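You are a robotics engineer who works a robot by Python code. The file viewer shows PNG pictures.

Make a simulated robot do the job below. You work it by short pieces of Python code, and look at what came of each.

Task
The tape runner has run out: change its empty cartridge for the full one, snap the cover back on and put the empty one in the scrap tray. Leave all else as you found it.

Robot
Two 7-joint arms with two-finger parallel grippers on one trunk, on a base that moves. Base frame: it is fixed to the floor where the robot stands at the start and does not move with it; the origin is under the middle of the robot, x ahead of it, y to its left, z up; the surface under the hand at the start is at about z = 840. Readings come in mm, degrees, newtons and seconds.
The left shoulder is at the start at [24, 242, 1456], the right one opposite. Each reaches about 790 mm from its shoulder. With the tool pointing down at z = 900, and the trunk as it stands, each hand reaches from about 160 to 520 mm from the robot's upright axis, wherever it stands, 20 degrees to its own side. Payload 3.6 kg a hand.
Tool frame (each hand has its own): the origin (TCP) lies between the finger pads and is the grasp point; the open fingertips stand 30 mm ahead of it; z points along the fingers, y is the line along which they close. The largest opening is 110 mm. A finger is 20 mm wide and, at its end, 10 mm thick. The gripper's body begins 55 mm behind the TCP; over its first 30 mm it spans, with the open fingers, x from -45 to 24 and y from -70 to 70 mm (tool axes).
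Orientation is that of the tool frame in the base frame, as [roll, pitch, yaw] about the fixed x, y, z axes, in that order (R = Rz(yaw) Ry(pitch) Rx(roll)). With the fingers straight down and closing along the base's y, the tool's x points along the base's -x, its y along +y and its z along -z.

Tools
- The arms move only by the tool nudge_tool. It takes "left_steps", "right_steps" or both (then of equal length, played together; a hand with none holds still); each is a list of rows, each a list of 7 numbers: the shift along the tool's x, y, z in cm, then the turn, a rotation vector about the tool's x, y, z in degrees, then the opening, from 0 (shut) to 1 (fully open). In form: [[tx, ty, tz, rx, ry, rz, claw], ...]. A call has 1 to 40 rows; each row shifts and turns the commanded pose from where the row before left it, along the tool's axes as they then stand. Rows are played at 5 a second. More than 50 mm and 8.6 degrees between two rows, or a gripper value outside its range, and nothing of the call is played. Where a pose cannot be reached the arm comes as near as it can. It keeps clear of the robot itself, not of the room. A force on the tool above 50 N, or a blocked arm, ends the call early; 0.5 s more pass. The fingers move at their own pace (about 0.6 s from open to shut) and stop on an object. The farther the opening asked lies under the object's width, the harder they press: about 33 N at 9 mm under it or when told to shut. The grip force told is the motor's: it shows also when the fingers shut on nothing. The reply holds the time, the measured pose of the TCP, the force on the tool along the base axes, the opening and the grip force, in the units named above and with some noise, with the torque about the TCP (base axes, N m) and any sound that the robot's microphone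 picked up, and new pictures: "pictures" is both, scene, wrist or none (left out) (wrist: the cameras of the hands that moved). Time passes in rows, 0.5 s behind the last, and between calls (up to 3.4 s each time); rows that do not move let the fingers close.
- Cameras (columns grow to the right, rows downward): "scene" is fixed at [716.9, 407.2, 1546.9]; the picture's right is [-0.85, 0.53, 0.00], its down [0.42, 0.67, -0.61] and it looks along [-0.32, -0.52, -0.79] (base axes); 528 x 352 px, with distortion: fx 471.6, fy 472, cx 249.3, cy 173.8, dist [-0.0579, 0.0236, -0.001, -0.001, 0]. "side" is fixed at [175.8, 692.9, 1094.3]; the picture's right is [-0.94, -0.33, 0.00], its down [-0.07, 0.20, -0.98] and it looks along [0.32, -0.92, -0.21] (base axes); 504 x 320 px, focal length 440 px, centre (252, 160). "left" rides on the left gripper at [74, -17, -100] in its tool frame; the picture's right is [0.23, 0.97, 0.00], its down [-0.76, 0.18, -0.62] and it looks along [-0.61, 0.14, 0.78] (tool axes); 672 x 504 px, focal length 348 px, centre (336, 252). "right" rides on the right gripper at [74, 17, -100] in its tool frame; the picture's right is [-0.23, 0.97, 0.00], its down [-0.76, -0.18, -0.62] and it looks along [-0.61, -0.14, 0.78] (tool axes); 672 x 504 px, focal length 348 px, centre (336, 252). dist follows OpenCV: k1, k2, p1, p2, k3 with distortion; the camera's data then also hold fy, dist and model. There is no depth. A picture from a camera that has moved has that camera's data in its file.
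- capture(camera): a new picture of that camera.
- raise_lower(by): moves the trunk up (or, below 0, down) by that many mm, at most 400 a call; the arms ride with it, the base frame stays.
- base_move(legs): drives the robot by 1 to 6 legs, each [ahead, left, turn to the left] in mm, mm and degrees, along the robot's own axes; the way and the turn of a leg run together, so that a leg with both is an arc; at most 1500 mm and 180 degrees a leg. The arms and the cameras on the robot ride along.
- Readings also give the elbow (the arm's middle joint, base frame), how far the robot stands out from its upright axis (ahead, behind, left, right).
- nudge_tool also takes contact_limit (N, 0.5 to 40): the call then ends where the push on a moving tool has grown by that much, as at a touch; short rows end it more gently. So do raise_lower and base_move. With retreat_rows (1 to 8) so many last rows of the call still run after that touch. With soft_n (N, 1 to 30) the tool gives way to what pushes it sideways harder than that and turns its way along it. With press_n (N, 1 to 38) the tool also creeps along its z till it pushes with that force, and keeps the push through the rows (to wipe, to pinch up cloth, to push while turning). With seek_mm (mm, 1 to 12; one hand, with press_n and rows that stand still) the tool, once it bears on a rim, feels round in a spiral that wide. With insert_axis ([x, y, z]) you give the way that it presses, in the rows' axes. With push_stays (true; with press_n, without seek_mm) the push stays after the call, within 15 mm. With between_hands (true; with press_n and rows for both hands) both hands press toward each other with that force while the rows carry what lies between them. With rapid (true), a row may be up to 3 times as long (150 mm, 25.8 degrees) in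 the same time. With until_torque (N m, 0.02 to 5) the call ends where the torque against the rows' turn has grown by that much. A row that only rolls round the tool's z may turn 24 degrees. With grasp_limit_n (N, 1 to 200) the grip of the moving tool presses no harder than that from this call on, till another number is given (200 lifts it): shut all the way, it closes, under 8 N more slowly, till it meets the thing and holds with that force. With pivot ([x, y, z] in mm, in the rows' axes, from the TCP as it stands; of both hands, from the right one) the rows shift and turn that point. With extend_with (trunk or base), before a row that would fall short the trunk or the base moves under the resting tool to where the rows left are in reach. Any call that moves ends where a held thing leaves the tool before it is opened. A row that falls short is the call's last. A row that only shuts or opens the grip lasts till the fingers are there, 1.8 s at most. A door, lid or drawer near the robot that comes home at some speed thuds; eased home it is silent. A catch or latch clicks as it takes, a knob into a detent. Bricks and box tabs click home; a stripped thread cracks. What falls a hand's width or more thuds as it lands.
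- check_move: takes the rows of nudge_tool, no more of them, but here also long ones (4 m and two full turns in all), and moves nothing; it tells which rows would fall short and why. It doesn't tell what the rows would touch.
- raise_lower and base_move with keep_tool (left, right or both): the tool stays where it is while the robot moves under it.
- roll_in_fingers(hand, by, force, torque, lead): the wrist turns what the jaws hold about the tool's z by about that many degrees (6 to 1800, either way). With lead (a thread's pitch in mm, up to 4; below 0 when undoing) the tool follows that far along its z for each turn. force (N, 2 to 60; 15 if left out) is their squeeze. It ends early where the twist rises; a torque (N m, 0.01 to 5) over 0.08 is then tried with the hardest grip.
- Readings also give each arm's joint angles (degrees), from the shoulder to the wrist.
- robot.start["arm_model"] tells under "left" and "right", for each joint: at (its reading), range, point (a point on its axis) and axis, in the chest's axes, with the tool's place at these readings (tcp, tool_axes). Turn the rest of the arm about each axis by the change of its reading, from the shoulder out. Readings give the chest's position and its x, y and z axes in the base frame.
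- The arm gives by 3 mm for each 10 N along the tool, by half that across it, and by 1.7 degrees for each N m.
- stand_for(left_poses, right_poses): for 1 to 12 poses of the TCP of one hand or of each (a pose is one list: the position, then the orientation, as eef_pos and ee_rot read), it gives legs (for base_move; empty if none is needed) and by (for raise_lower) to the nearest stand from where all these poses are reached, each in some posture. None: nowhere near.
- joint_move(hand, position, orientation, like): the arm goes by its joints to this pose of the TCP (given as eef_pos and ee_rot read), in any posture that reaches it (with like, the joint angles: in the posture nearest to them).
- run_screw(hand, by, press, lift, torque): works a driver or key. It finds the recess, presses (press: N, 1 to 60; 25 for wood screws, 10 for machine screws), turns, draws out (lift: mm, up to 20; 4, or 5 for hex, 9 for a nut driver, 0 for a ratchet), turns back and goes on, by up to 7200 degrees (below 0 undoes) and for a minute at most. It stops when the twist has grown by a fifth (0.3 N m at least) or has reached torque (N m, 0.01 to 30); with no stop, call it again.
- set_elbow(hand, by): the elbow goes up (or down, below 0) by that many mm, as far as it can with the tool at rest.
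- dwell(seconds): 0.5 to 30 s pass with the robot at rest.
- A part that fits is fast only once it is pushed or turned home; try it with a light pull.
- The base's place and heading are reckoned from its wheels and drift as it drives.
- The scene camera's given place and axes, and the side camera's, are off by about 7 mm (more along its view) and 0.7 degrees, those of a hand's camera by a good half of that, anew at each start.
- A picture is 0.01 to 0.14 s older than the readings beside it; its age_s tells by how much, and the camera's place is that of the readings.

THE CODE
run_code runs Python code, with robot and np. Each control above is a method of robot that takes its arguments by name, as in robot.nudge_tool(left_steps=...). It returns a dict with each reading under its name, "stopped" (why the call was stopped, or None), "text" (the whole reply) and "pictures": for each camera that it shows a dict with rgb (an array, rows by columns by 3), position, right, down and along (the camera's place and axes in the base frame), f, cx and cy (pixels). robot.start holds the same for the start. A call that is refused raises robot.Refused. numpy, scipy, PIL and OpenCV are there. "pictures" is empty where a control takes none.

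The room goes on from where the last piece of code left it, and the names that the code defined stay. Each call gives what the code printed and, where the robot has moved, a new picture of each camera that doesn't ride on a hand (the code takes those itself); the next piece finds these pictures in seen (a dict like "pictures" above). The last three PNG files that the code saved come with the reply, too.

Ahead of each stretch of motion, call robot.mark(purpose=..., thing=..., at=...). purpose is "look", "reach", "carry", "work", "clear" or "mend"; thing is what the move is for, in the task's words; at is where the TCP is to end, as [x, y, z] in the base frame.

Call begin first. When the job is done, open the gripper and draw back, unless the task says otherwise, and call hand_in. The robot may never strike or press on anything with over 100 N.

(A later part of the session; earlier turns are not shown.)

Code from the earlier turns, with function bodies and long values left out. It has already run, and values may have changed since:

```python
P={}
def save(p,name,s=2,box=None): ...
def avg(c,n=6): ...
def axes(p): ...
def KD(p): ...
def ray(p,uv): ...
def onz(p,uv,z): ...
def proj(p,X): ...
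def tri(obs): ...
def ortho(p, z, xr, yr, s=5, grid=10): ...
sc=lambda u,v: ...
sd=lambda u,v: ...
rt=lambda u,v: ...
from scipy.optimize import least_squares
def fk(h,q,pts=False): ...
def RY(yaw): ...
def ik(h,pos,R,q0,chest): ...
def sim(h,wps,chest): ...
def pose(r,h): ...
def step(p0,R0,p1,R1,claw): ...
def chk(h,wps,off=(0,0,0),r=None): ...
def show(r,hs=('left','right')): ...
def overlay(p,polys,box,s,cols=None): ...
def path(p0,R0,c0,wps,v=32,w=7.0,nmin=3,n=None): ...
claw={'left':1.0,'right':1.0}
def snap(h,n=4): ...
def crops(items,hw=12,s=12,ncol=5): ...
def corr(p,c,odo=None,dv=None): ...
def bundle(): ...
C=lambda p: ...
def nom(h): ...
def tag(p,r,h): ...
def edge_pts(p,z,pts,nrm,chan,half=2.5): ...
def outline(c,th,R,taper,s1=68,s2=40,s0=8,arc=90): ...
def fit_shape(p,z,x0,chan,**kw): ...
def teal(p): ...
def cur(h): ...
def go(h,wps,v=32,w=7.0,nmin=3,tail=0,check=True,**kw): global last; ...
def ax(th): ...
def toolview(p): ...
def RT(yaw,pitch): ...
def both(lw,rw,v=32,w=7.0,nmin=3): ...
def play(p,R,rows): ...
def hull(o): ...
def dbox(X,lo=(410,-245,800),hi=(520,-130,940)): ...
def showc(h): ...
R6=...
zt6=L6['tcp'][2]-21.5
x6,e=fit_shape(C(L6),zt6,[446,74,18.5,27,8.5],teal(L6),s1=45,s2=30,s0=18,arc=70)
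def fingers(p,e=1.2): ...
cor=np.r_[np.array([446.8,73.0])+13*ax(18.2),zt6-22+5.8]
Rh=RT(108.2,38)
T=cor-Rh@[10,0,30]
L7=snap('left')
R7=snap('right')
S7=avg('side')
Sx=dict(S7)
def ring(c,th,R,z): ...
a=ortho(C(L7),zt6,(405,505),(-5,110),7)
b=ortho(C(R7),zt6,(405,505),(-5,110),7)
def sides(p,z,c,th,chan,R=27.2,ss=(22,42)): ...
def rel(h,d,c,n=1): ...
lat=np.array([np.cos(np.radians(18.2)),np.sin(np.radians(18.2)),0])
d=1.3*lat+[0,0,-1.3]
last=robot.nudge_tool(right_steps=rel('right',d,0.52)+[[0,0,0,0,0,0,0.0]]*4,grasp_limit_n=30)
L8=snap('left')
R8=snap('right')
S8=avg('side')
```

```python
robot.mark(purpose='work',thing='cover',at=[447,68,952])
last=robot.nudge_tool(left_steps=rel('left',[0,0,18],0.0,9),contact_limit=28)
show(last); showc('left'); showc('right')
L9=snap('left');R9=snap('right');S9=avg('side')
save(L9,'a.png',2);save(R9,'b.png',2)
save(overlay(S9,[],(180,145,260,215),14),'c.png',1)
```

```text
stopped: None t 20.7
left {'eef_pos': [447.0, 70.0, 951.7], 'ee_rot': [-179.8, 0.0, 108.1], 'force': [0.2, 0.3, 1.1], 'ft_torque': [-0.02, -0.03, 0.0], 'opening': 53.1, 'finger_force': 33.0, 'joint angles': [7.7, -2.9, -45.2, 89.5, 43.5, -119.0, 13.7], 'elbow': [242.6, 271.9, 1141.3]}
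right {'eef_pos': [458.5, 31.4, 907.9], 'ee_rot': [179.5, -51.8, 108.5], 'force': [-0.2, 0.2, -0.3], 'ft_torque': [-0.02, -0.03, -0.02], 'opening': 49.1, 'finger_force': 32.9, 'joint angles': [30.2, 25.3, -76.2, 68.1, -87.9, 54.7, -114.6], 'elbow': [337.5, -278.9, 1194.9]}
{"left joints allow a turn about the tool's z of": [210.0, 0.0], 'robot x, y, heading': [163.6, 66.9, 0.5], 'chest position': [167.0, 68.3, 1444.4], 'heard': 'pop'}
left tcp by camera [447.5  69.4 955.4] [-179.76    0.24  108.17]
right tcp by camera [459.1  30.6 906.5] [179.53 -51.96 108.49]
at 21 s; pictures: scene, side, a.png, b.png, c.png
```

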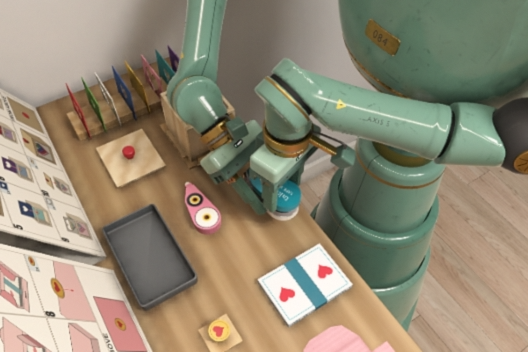

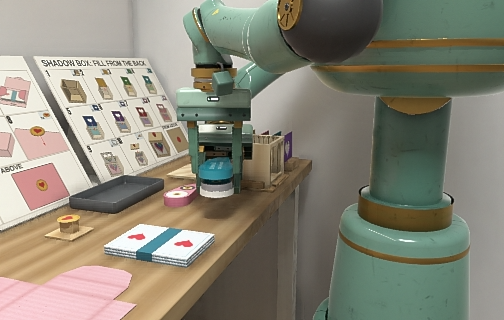

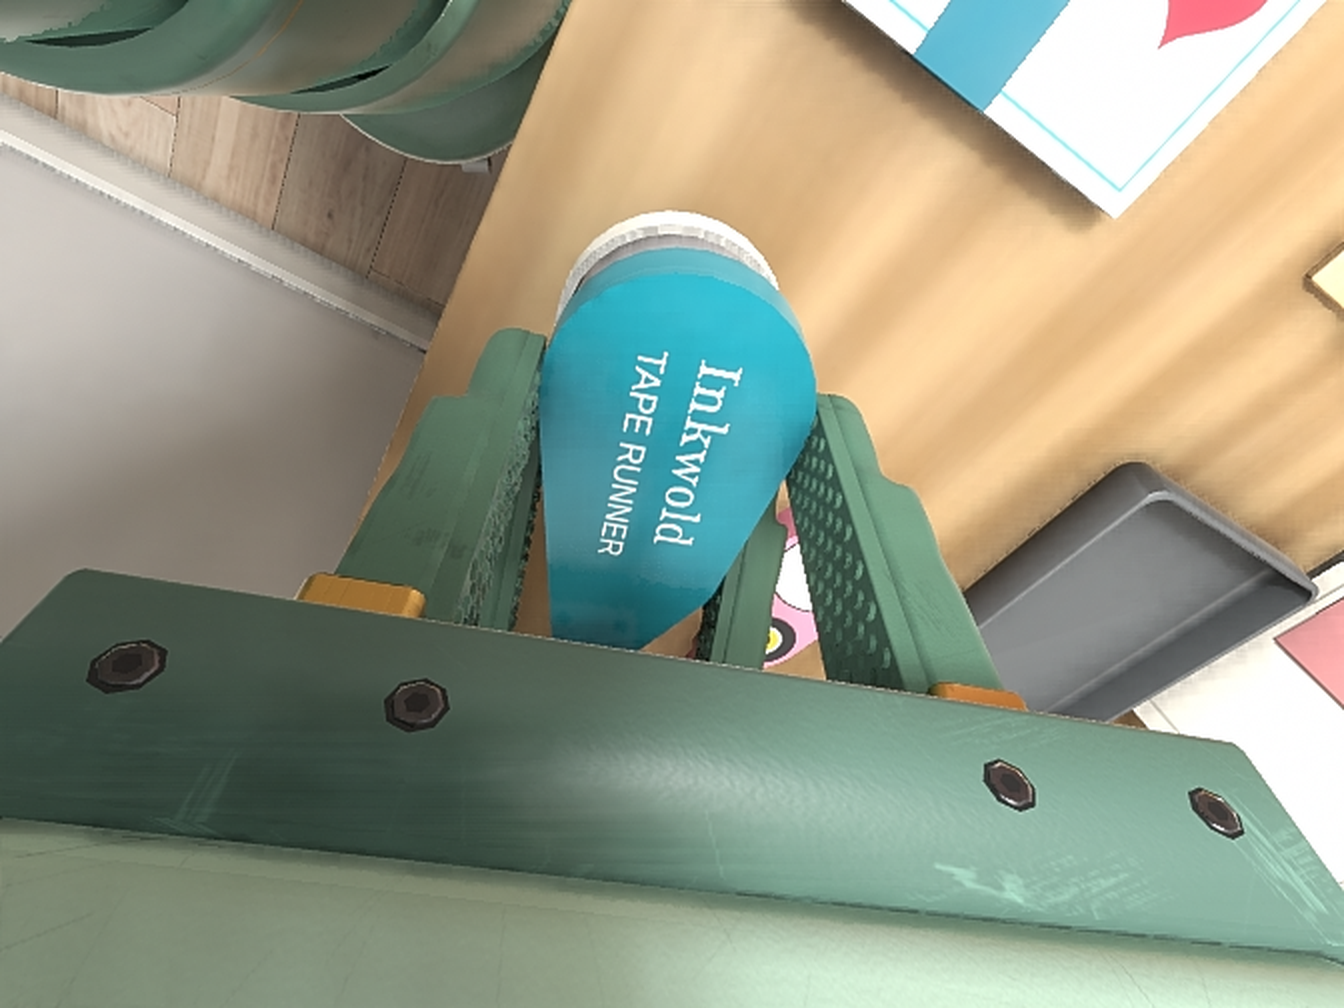

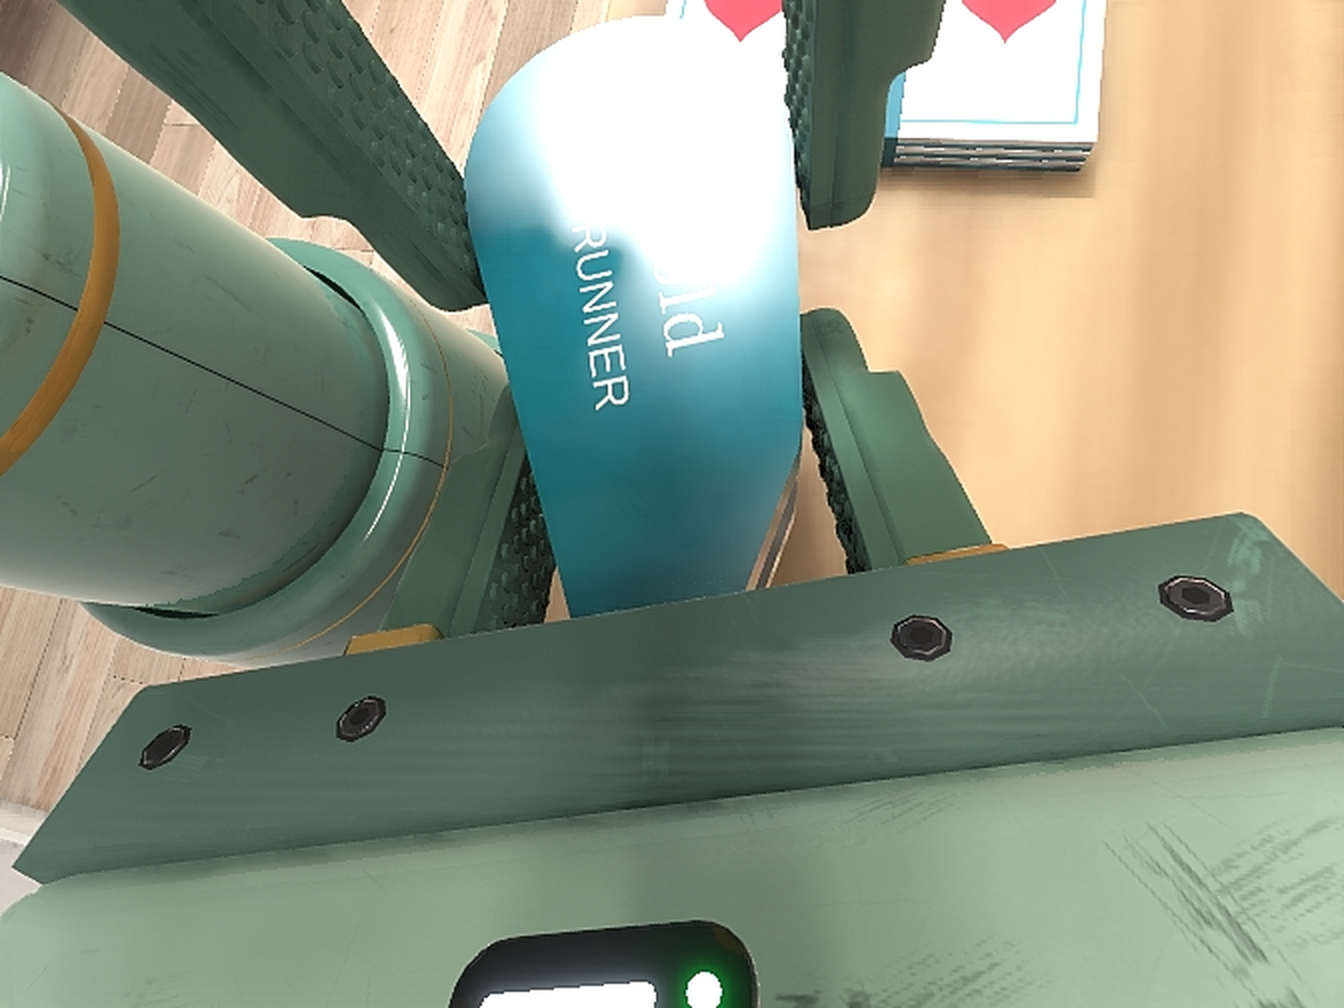

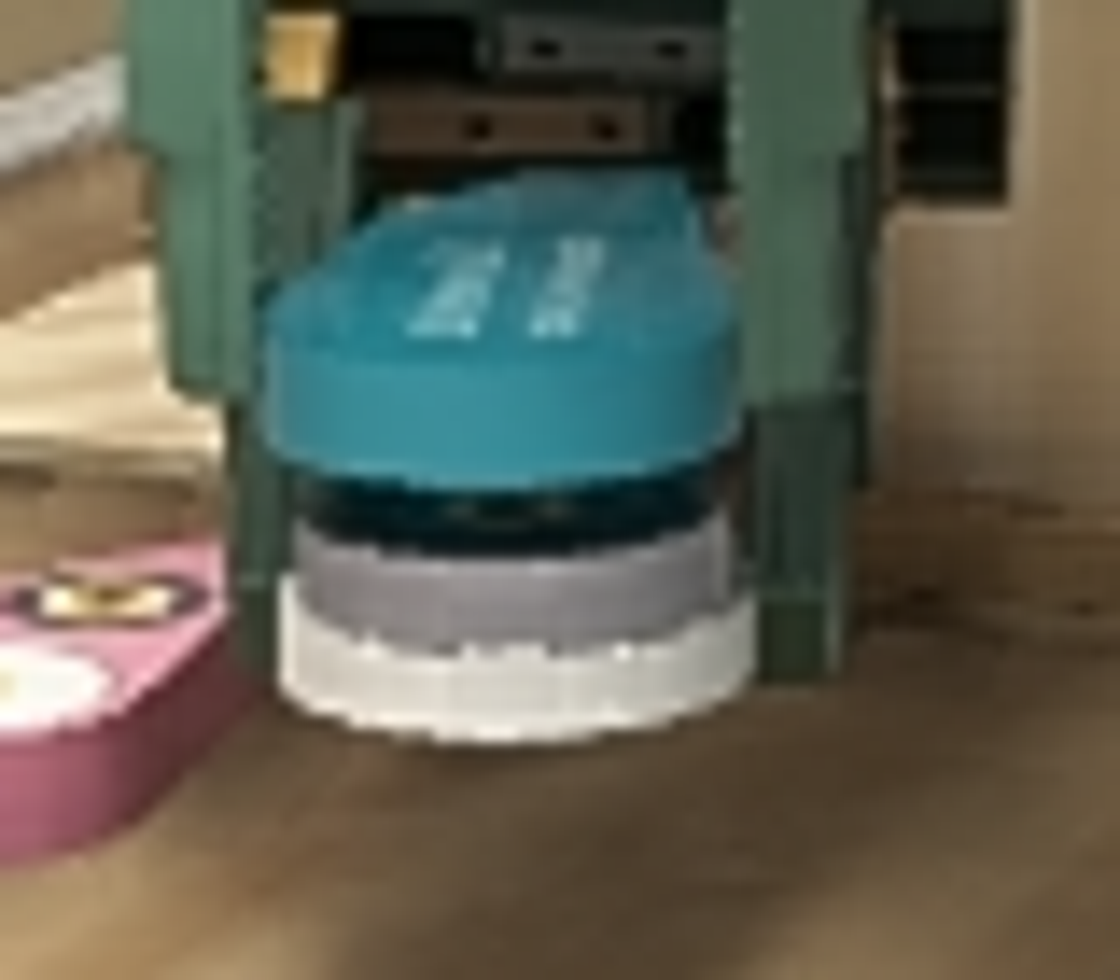

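```python
pl,Rl=cur('left')
robot.mark(purpose='carry',thing='cover',at=[470,290,950])
go('left',[(pl+np.r_[-35*ax(18.2),2],Rl,0),([470,290,952],Rl,0)],v=30)
show(last,('right',))
R10=snap('right');S10=avg('side');L10=snap('left')
save(R10,'a.png',2)
save(ortho(C(R10),908,(405,500),(0,110),12),'b.png',1)
save(overlay(S10,[],(180,145,260,230),12),'c.png',1)
```

```text
stopped: None t 23.0
left {'eef_pos': [471.3, 289.5, 949.0], 'ee_rot': [-179.8, 0.0, 108.1], 'force': [-0.8, 0.3, 0.6], 'ft_torque': [0.01, 0.02, 0.0], 'opening': 53.1, 'finger_force': 32.7, 'joint angles': [2.0, 24.4, -28.1, 103.1, 59.2, -112.4, -4.7], 'elbow': [217.4, 426.9, 1157.4]}
{"left joints allow a turn about the tool's z of": [180.0, -110.0], 'robot x, y, heading': [163.6, 66.9, 0.5], 'chest position': [167.4, 68.6, 1444.4]}
tcp by camera [470.3 290.  949.8] [-1.797e+02  1.100e-01  1.082e+02]
stopped: None t 23.0
right {'eef_pos': [458.6, 31.6, 907.7], 'ee_rot': [179.5, -51.8, 108.4], 'force': [0.2, -0.3, -0.2], 'ft_torque': [0.01, -0.05, -0.02], 'opening': 49.1, 'finger_force': 32.7, 'joint angles': [30.2, 25.3, -76.2, 68.1, -87.9, 54.7, -114.6], 'elbow': [337.5, -278.9, 1194.9]}
{"left joints allow a turn about the tool's z of": [180.0, -110.0], 'robot x, y, heading': [163.6, 66.9, 0.5], 'chest position': [167.4, 68.6, 1444.4]}
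at 23 s; pictures: scene, side, a.png, b.png, c.png
```

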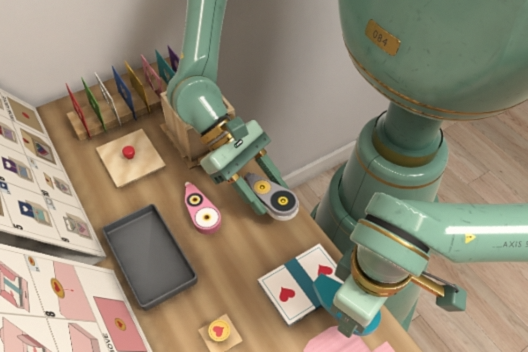

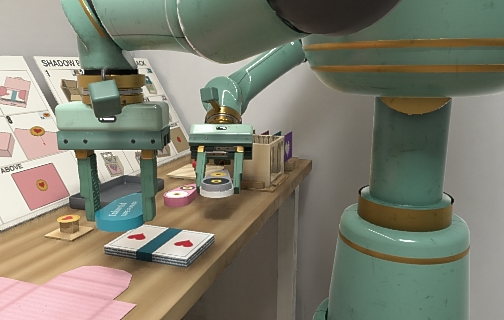

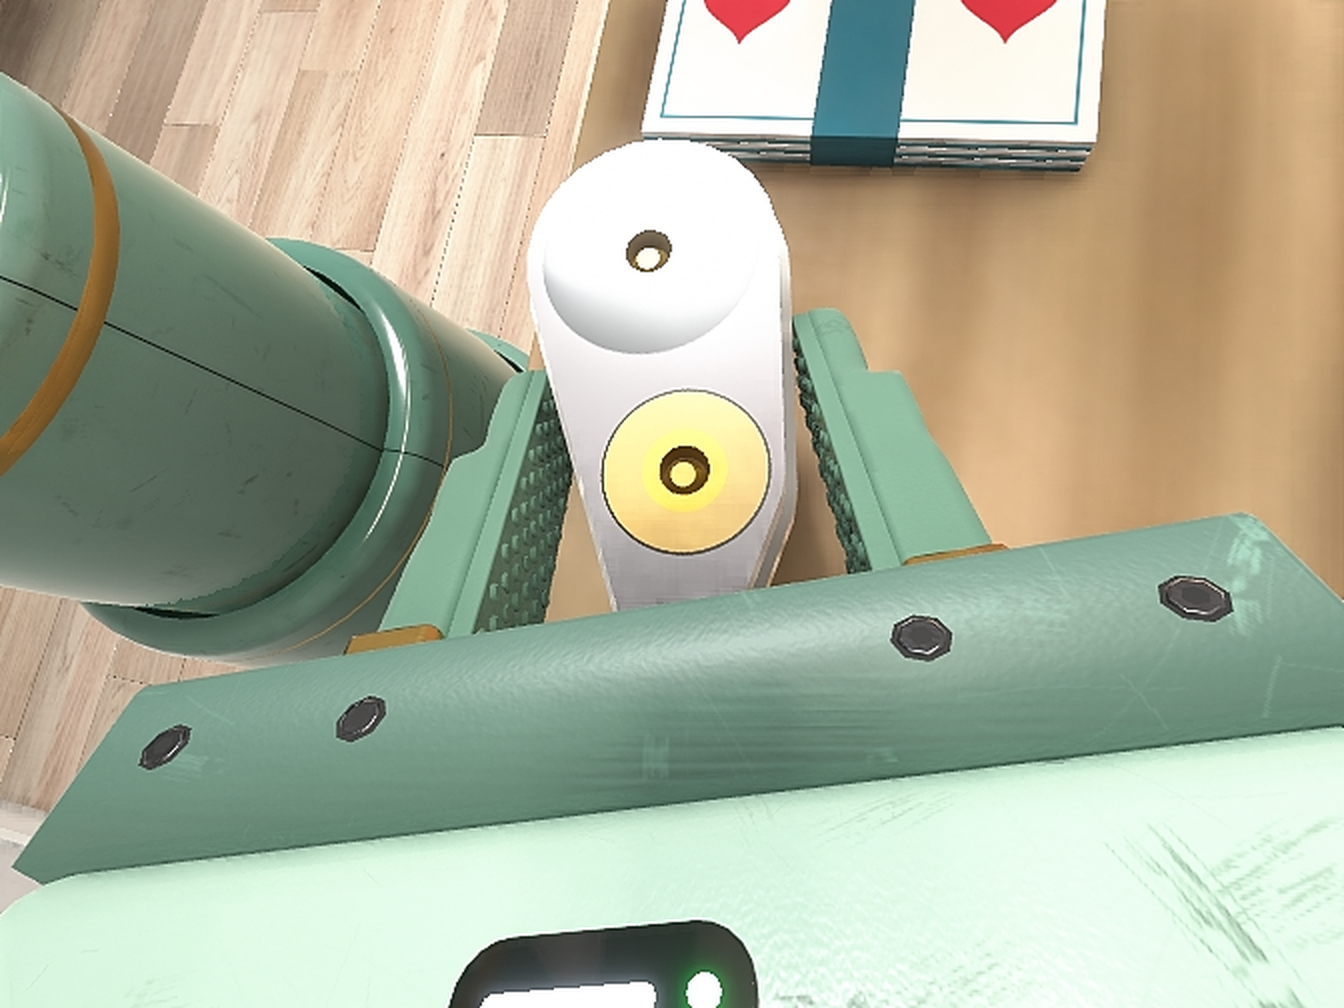

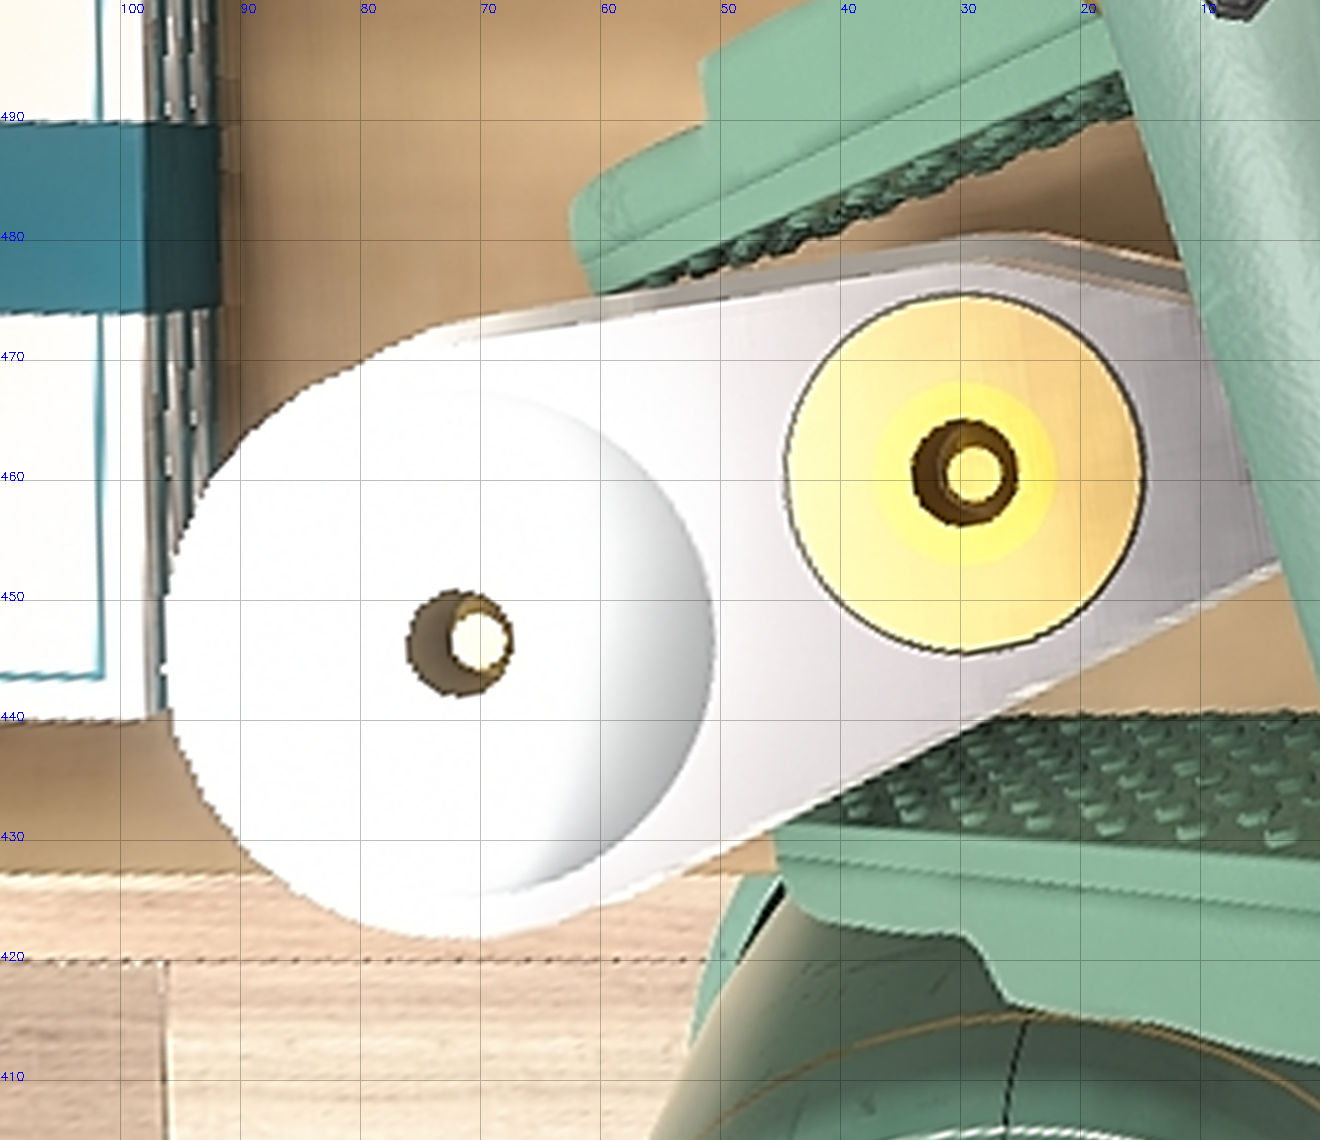

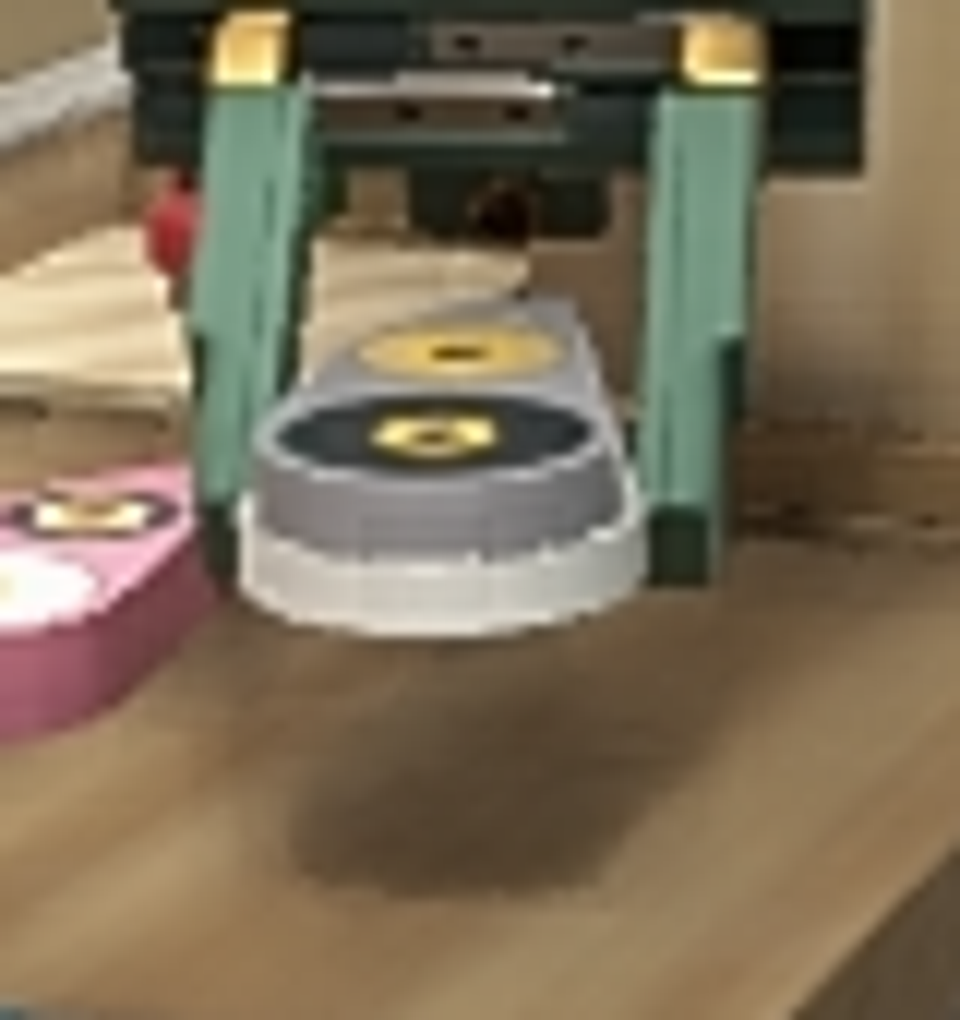

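```python
cxy=np.array([445.5,73.5])+13.5*ax(18.2); ZT=837.8
def wp(th,clear):
    R=RT(108.3,th); return (np.r_[cxy,ZT+clear+20*np.cos(np.radians(th))]-R@[10,0,30],R,0.0)
wps=[wp(45,18),wp(47,2.0),wp(55,1.6),wp(62,1.4),wp(70,1.2)]
robot.mark(purpose='carry',thing='tape runner base',at=wps[-1][0].round().tolist())
go('right',wps,v=6,w=3.5,grasp_limit_n=10,contact_limit=9)
R11=snap('right');S11=avg('side')
print('corners',R11['tcp']+R11['R']@[10,0,30],R11['tcp']+R11['R']@[-10,0,30])
save(R11,'a.png',2)
save(np.hstack([overlay(S11,[],(180,170,260,240),10),overlay(P['side'],[],(180,170,260,240),10)]),'c.png',1)
```

```text
stopped: None t 26.7
right {'eef_pos': [455.9, 42.7, 872.0], 'ee_rot': [179.9, -20.0, 108.2], 'force': [1.0, 0.1, 1.3], 'ft_torque': [0.03, -0.09, 0.0], 'opening': 49.5, 'finger_force': 11.3, 'joint angles': [40.6, 18.3, -96.1, 74.8, -133.2, 53.2, -60.1], 'elbow': [381.3, -241.6, 1209.2]}
{"right joints allow a turn about the tool's z of": [260.0, -140.0], 'robot x, y, heading': [163.6, 66.9, 0.5], 'chest position': [167.3, 68.7, 1444.4]}
tcp by camera [456.2  41.5 870.2] [-179.91  -19.92  108.12]
corners [450.08181653  60.15021168 845.39850263] [455.93063052  42.27983822 838.58372991]
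at 27 s; pictures: scene, side, a.png, c.png
```

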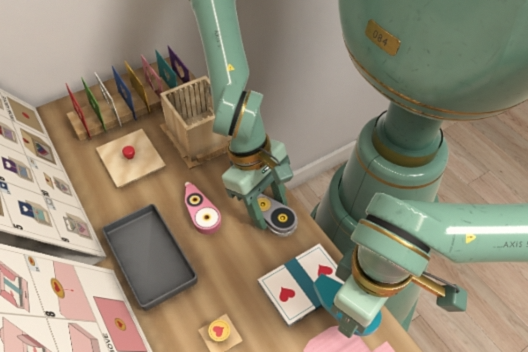

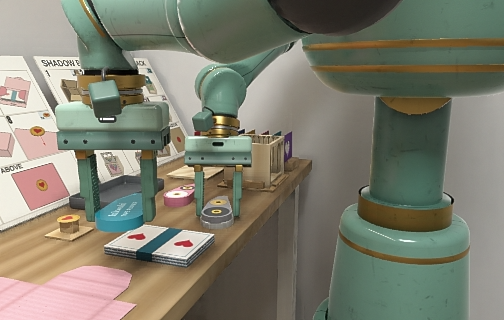

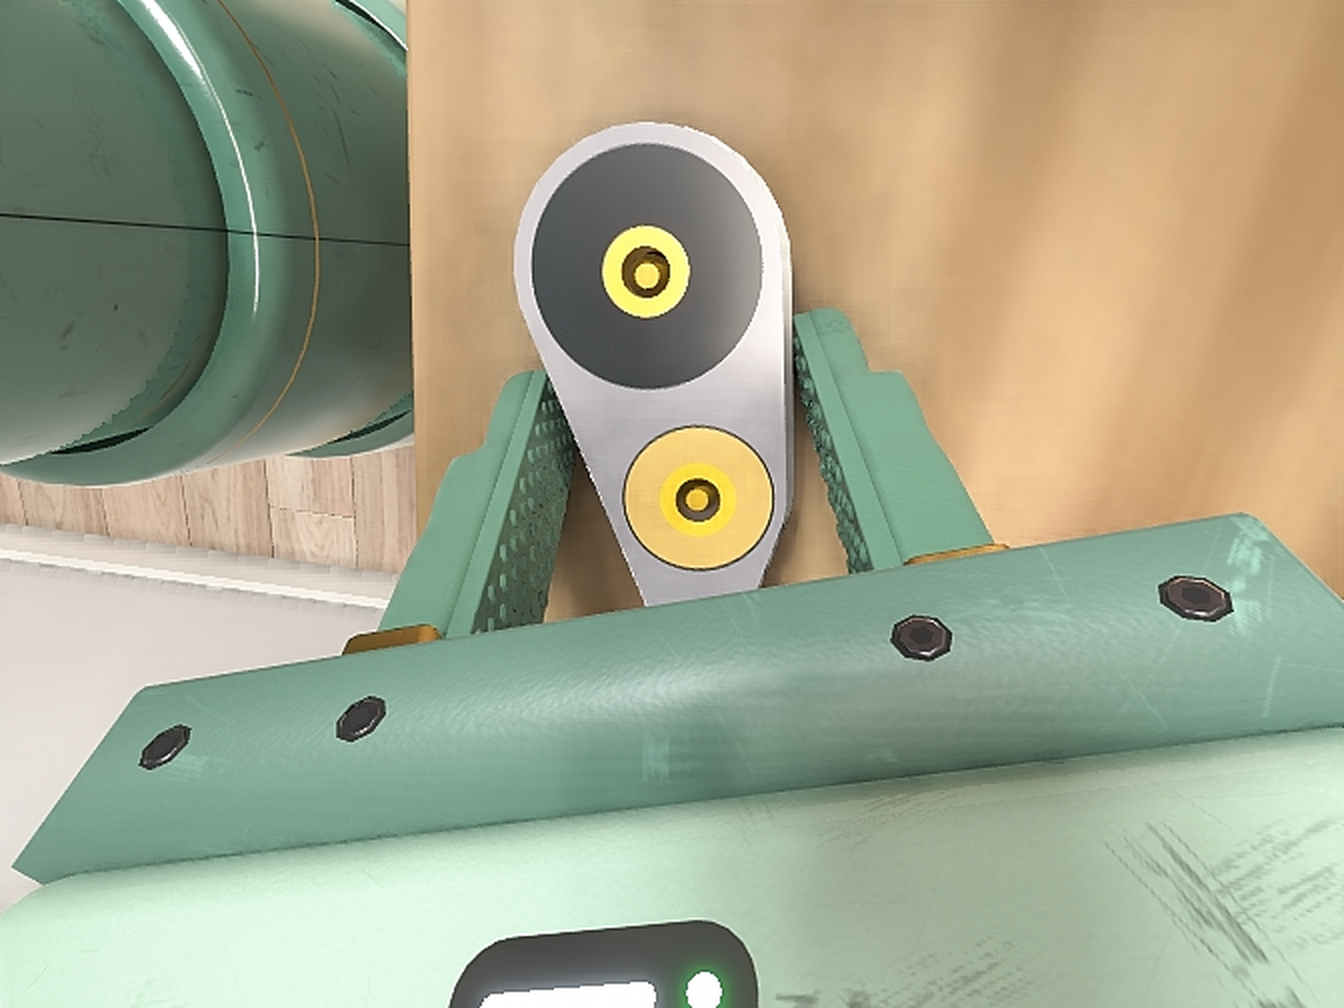

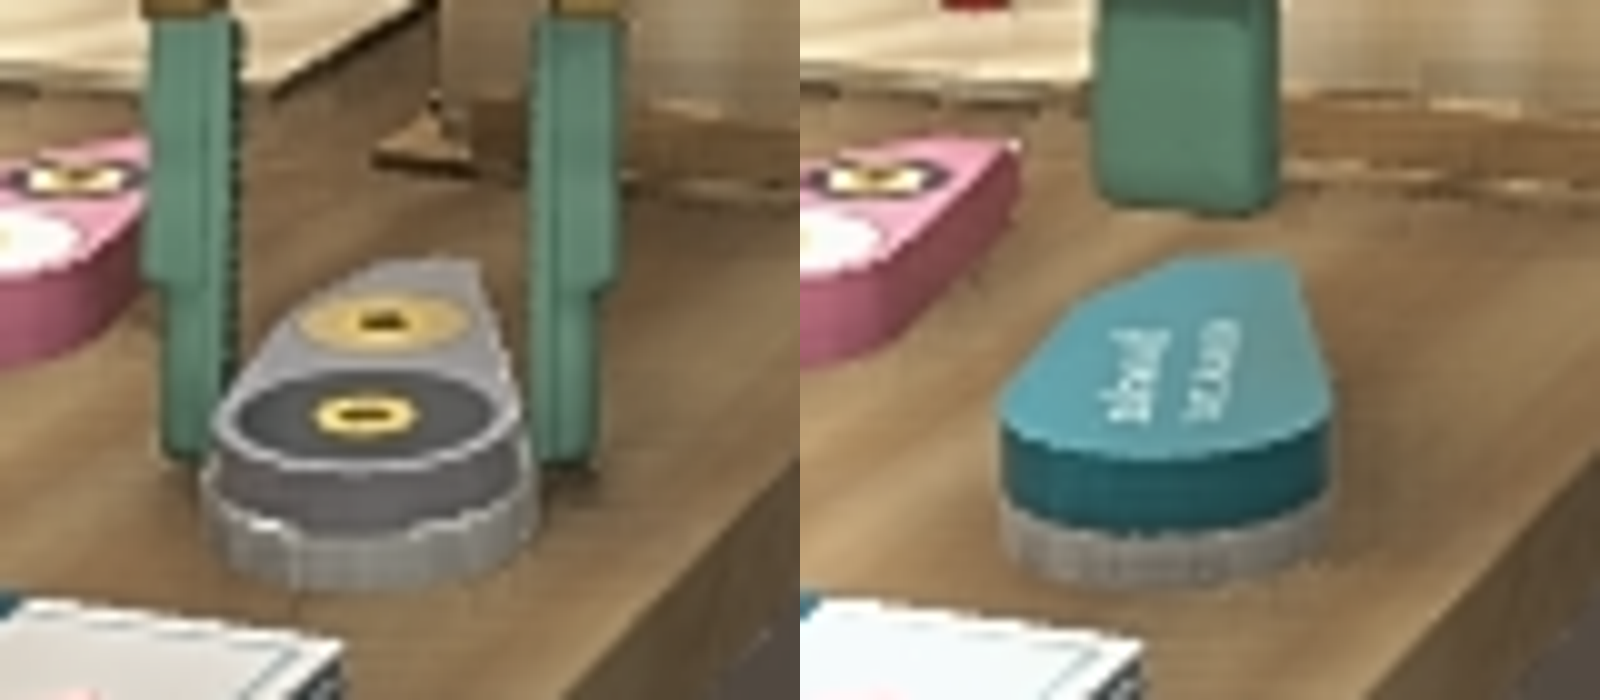

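```python
g=np.array([445.5,73.5])+5*ax(18.2)
robot.mark(purpose='reach',thing='empty cartridge',at=[*g.round(),881])
p,R=cur('right')
rows=[[0,0,0,0,0,0,0.54],[0,0,0,0,0,0,0.62]]+path(p,R,0.62,[([*g,880.6],108.2,0.62)],v=10,w=5)
last=robot.nudge_tool(right_steps=rows); claw['right']=0.62; show(last,('right',)); showc('right')
R12=snap('right');S12=avg('side')
save(R12,'a.png',2)
save(ortho(C(R12),857.5,(405,500),(0,110),12),'b.png',1)
save(overlay(S12,[],(180,170,260,240),14),'c.png',1)
```

```text
stopped: None t 29.4
right {'eef_pos': [446.7, 70.6, 880.9], 'ee_rot': [180.0, 0.1, 108.5], 'force': [0.1, -0.2, 0.4], 'ft_torque': [-0.01, -0.01, -0.03], 'opening': 68.3, 'finger_force': 0.1, 'joint angles': [47.5, 5.2, -108.6, 73.5, -150.7, 72.9, -42.1], 'elbow': [408.1, -171.1, 1223.1]}
{"right joints allow a turn about the tool's z of": [220.0, -150.0], 'robot x, y, heading': [163.6, 66.9, 0.5], 'chest position': [167.1, 68.8, 1444.4]}
right tcp by camera [448.5  69.6 881.5] [-179.95    0.32  108.38]
at 29 s; pictures: scene, side, a.png, b.png, c.png
```

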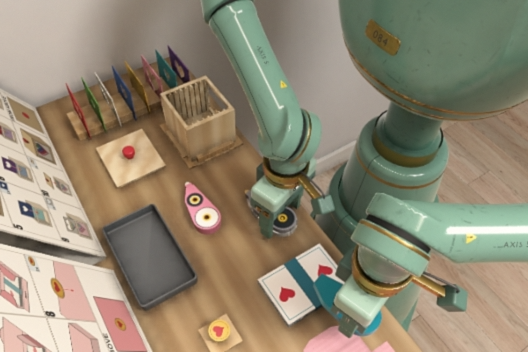

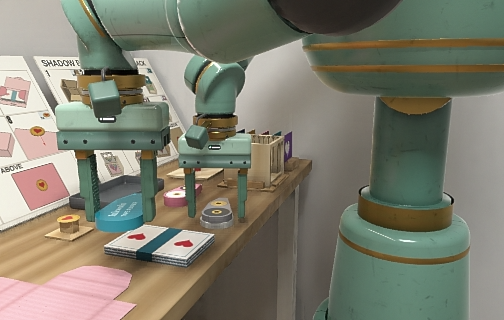

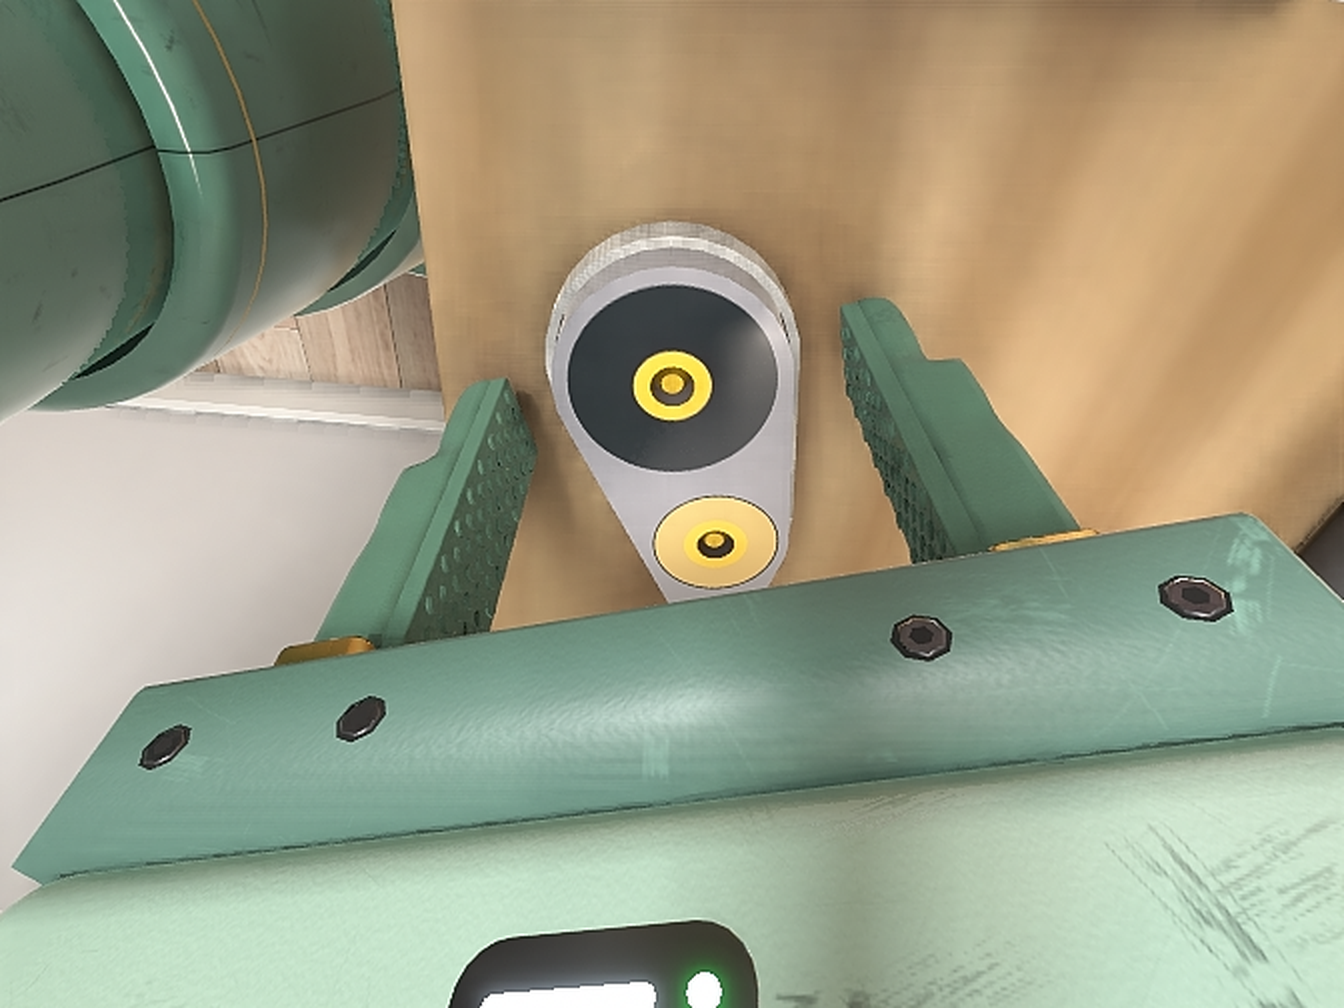

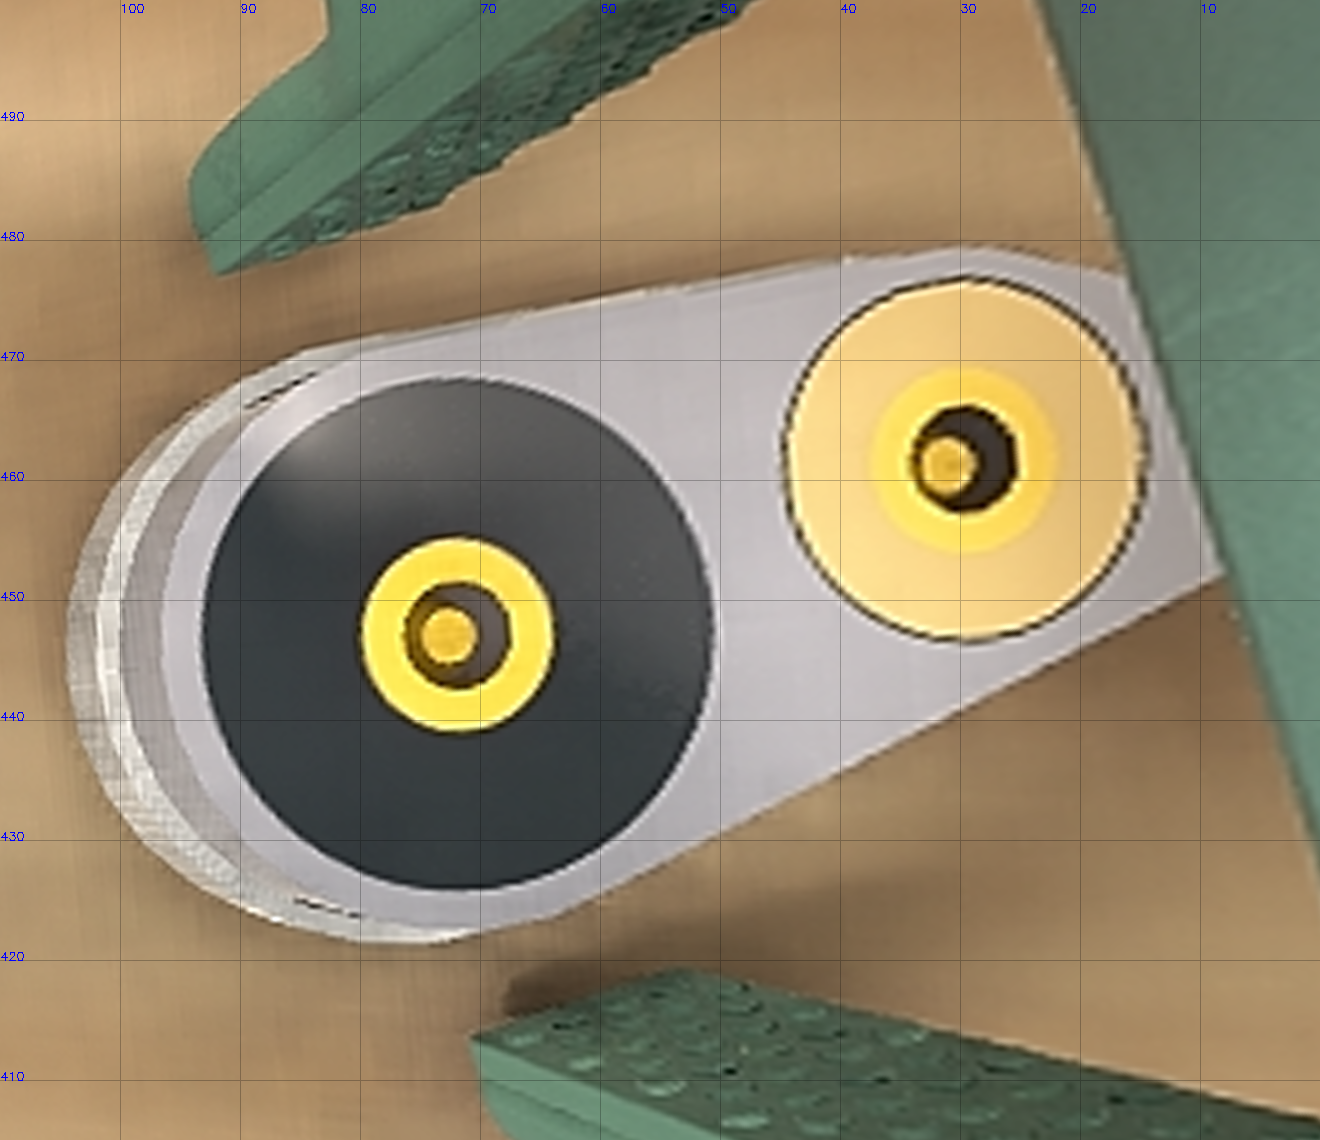

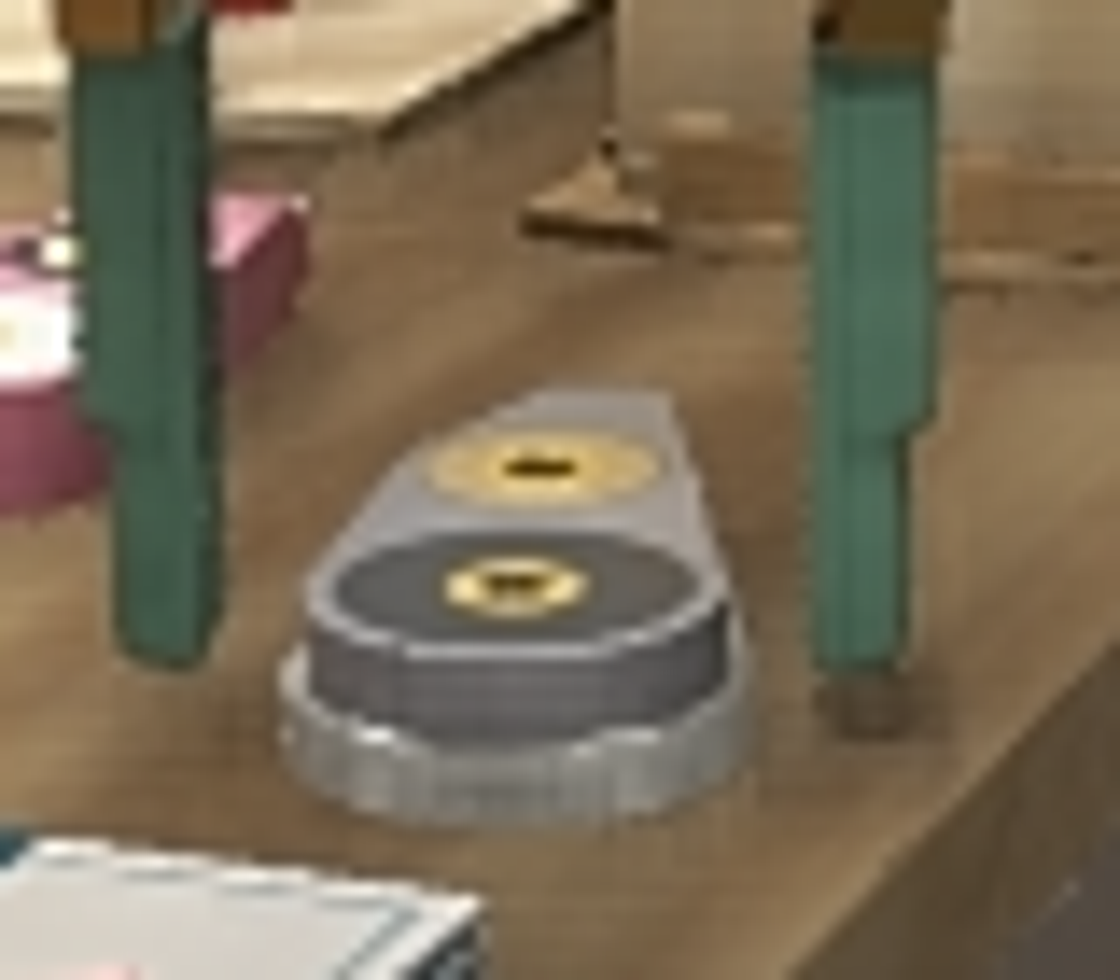

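```python
def lum(p): return p['rgb'].astype(float).mean(2)
def fit_circle(p,z,c,r,chan,ang=(0,360),half=(2.5,1.2,1.0),n=48,fixr=False):
    x=np.array([*c,r],float)
    for h_ in half:
        f=np.radians(np.linspace(*ang,n,endpoint=False)); nr=np.c_[np.cos(f),np.sin(f)]
        E=edge_pts(p,z,x[:2]+x[2]*nr,nr,chan,h_)
        s=least_squares(lambda x:np.r_[np.linalg.norm(E-x[:2],axis=1)-x[2],(x[2]-r)*(100 if fixr else 0)],x,loss='soft_l1',f_scale=0.15); x=s.x
    return x,np.median(np.abs(s.fun))
def cart(p,z,c,th,big=-1):
    q=C(p); b,e1=fit_circle(q,z,c,4.4,-lum(p),half=(2.5,1.5,1.0)); s,e2=fit_circle(q,z,np.array(c)+44.3*ax(th),15.2,-lum(p),half=(2.0,1,0.8))
    d=s[:2]-b[:2]; return b.round(2),s.round(2),round(float(np.linalg.norm(d)),2),round(float(np.degrees(np.arctan2(d[0],-d[1]))),2),round(e1,2),round(e2,2)
print(cart(R12,857.5,(447.2,71.8),18.9)); print(cart(R12,859.3,(447.2,72.8),18.9))
robot.mark(purpose='work',thing='empty cartridge',at=[447,70,905])
last=robot.nudge_tool(right_steps=[[0,0,0,0,0,0,0.0]]*3,grasp_limit_n=20); claw['right']=0.0; show(last,('right',)); showc('right')
R13=snap('right'); seat_read=pose(last,'right'); seat_q=last['right_joint angles']
if last['right_opening']<50.5:
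    last=robot.nudge_tool(right_steps=rel('right',[0,0,24],0.0,6),contact_limit=12); show(last,('right',)); showc('right')
R14=snap('right');S14=avg('side')
save(np.hstack([R13['rgb'][70:330,180:500],R14['rgb'][70:330,180:500]]),'a.png',2.4)
save(overlay(S14,[],(180,165,260,240),14),'c.png',1)
```

```text
(array([447.05,  71.84,   4.51]), array([461.68,  29.59,  15.37]), 44.71, 19.1, np.float64(0.07), np.float64(0.04))
(array([446.95,  72.85,   4.45]), array([461.36,  31.2 ,  15.15]), 44.07, 19.1, np.float64(0.07), np.float64(0.04))
stopped: None t 31.1
right {'eef_pos': [446.8, 70.3, 881.4], 'ee_rot': [-179.9, 0.1, 108.5], 'force': [0.1, 0.1, -0.9], 'mean force': [-0.02, -0.14, 0.07], 'ft_torque': [-0.02, 0.0, 0.01], 'opening': 47.7, 'finger_force': 19.6, 'joint angles': [47.6, 5.2, -108.6, 73.6, -150.6, 73.0, -42.2], 'elbow': [411.7, -173.0, 1224.8]}
{"right joints allow a turn about the tool's z of": [220.0, -150.0], 'robot x, y, heading': [163.6, 66.9, 0.5], 'chest position': [167.3, 68.6, 1444.4]}
right tcp by camera [448.7  69.3 882. ] [-179.88    0.29  108.38]
stopped: None t 32.8
right {'eef_pos': [447.7, 71.3, 905.5], 'ee_rot': [-179.9, 0.1, 108.5], 'force': [0.5, 1.1, 0.2], 'ft_torque': [-0.03, 0.0, 0.0], 'opening': 47.7, 'finger_force': 19.6, 'joint angles': [53.2, 5.7, -112.6, 79.4, -147.3, 73.5, -37.7], 'elbow': [428.5, -173.5, 1246.2]}
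{"right joints allow a turn about the tool's z of": [220.0, -160.0], 'robot x, y, heading': [163.6, 66.9, 0.5], 'chest position': [166.3, 69.8, 1444.0]}
right tcp by camera [449.1  69.1 904.3] [-179.93    0.37  108.48]
at 33 s; pictures: scene, side, a.png, c.png
```

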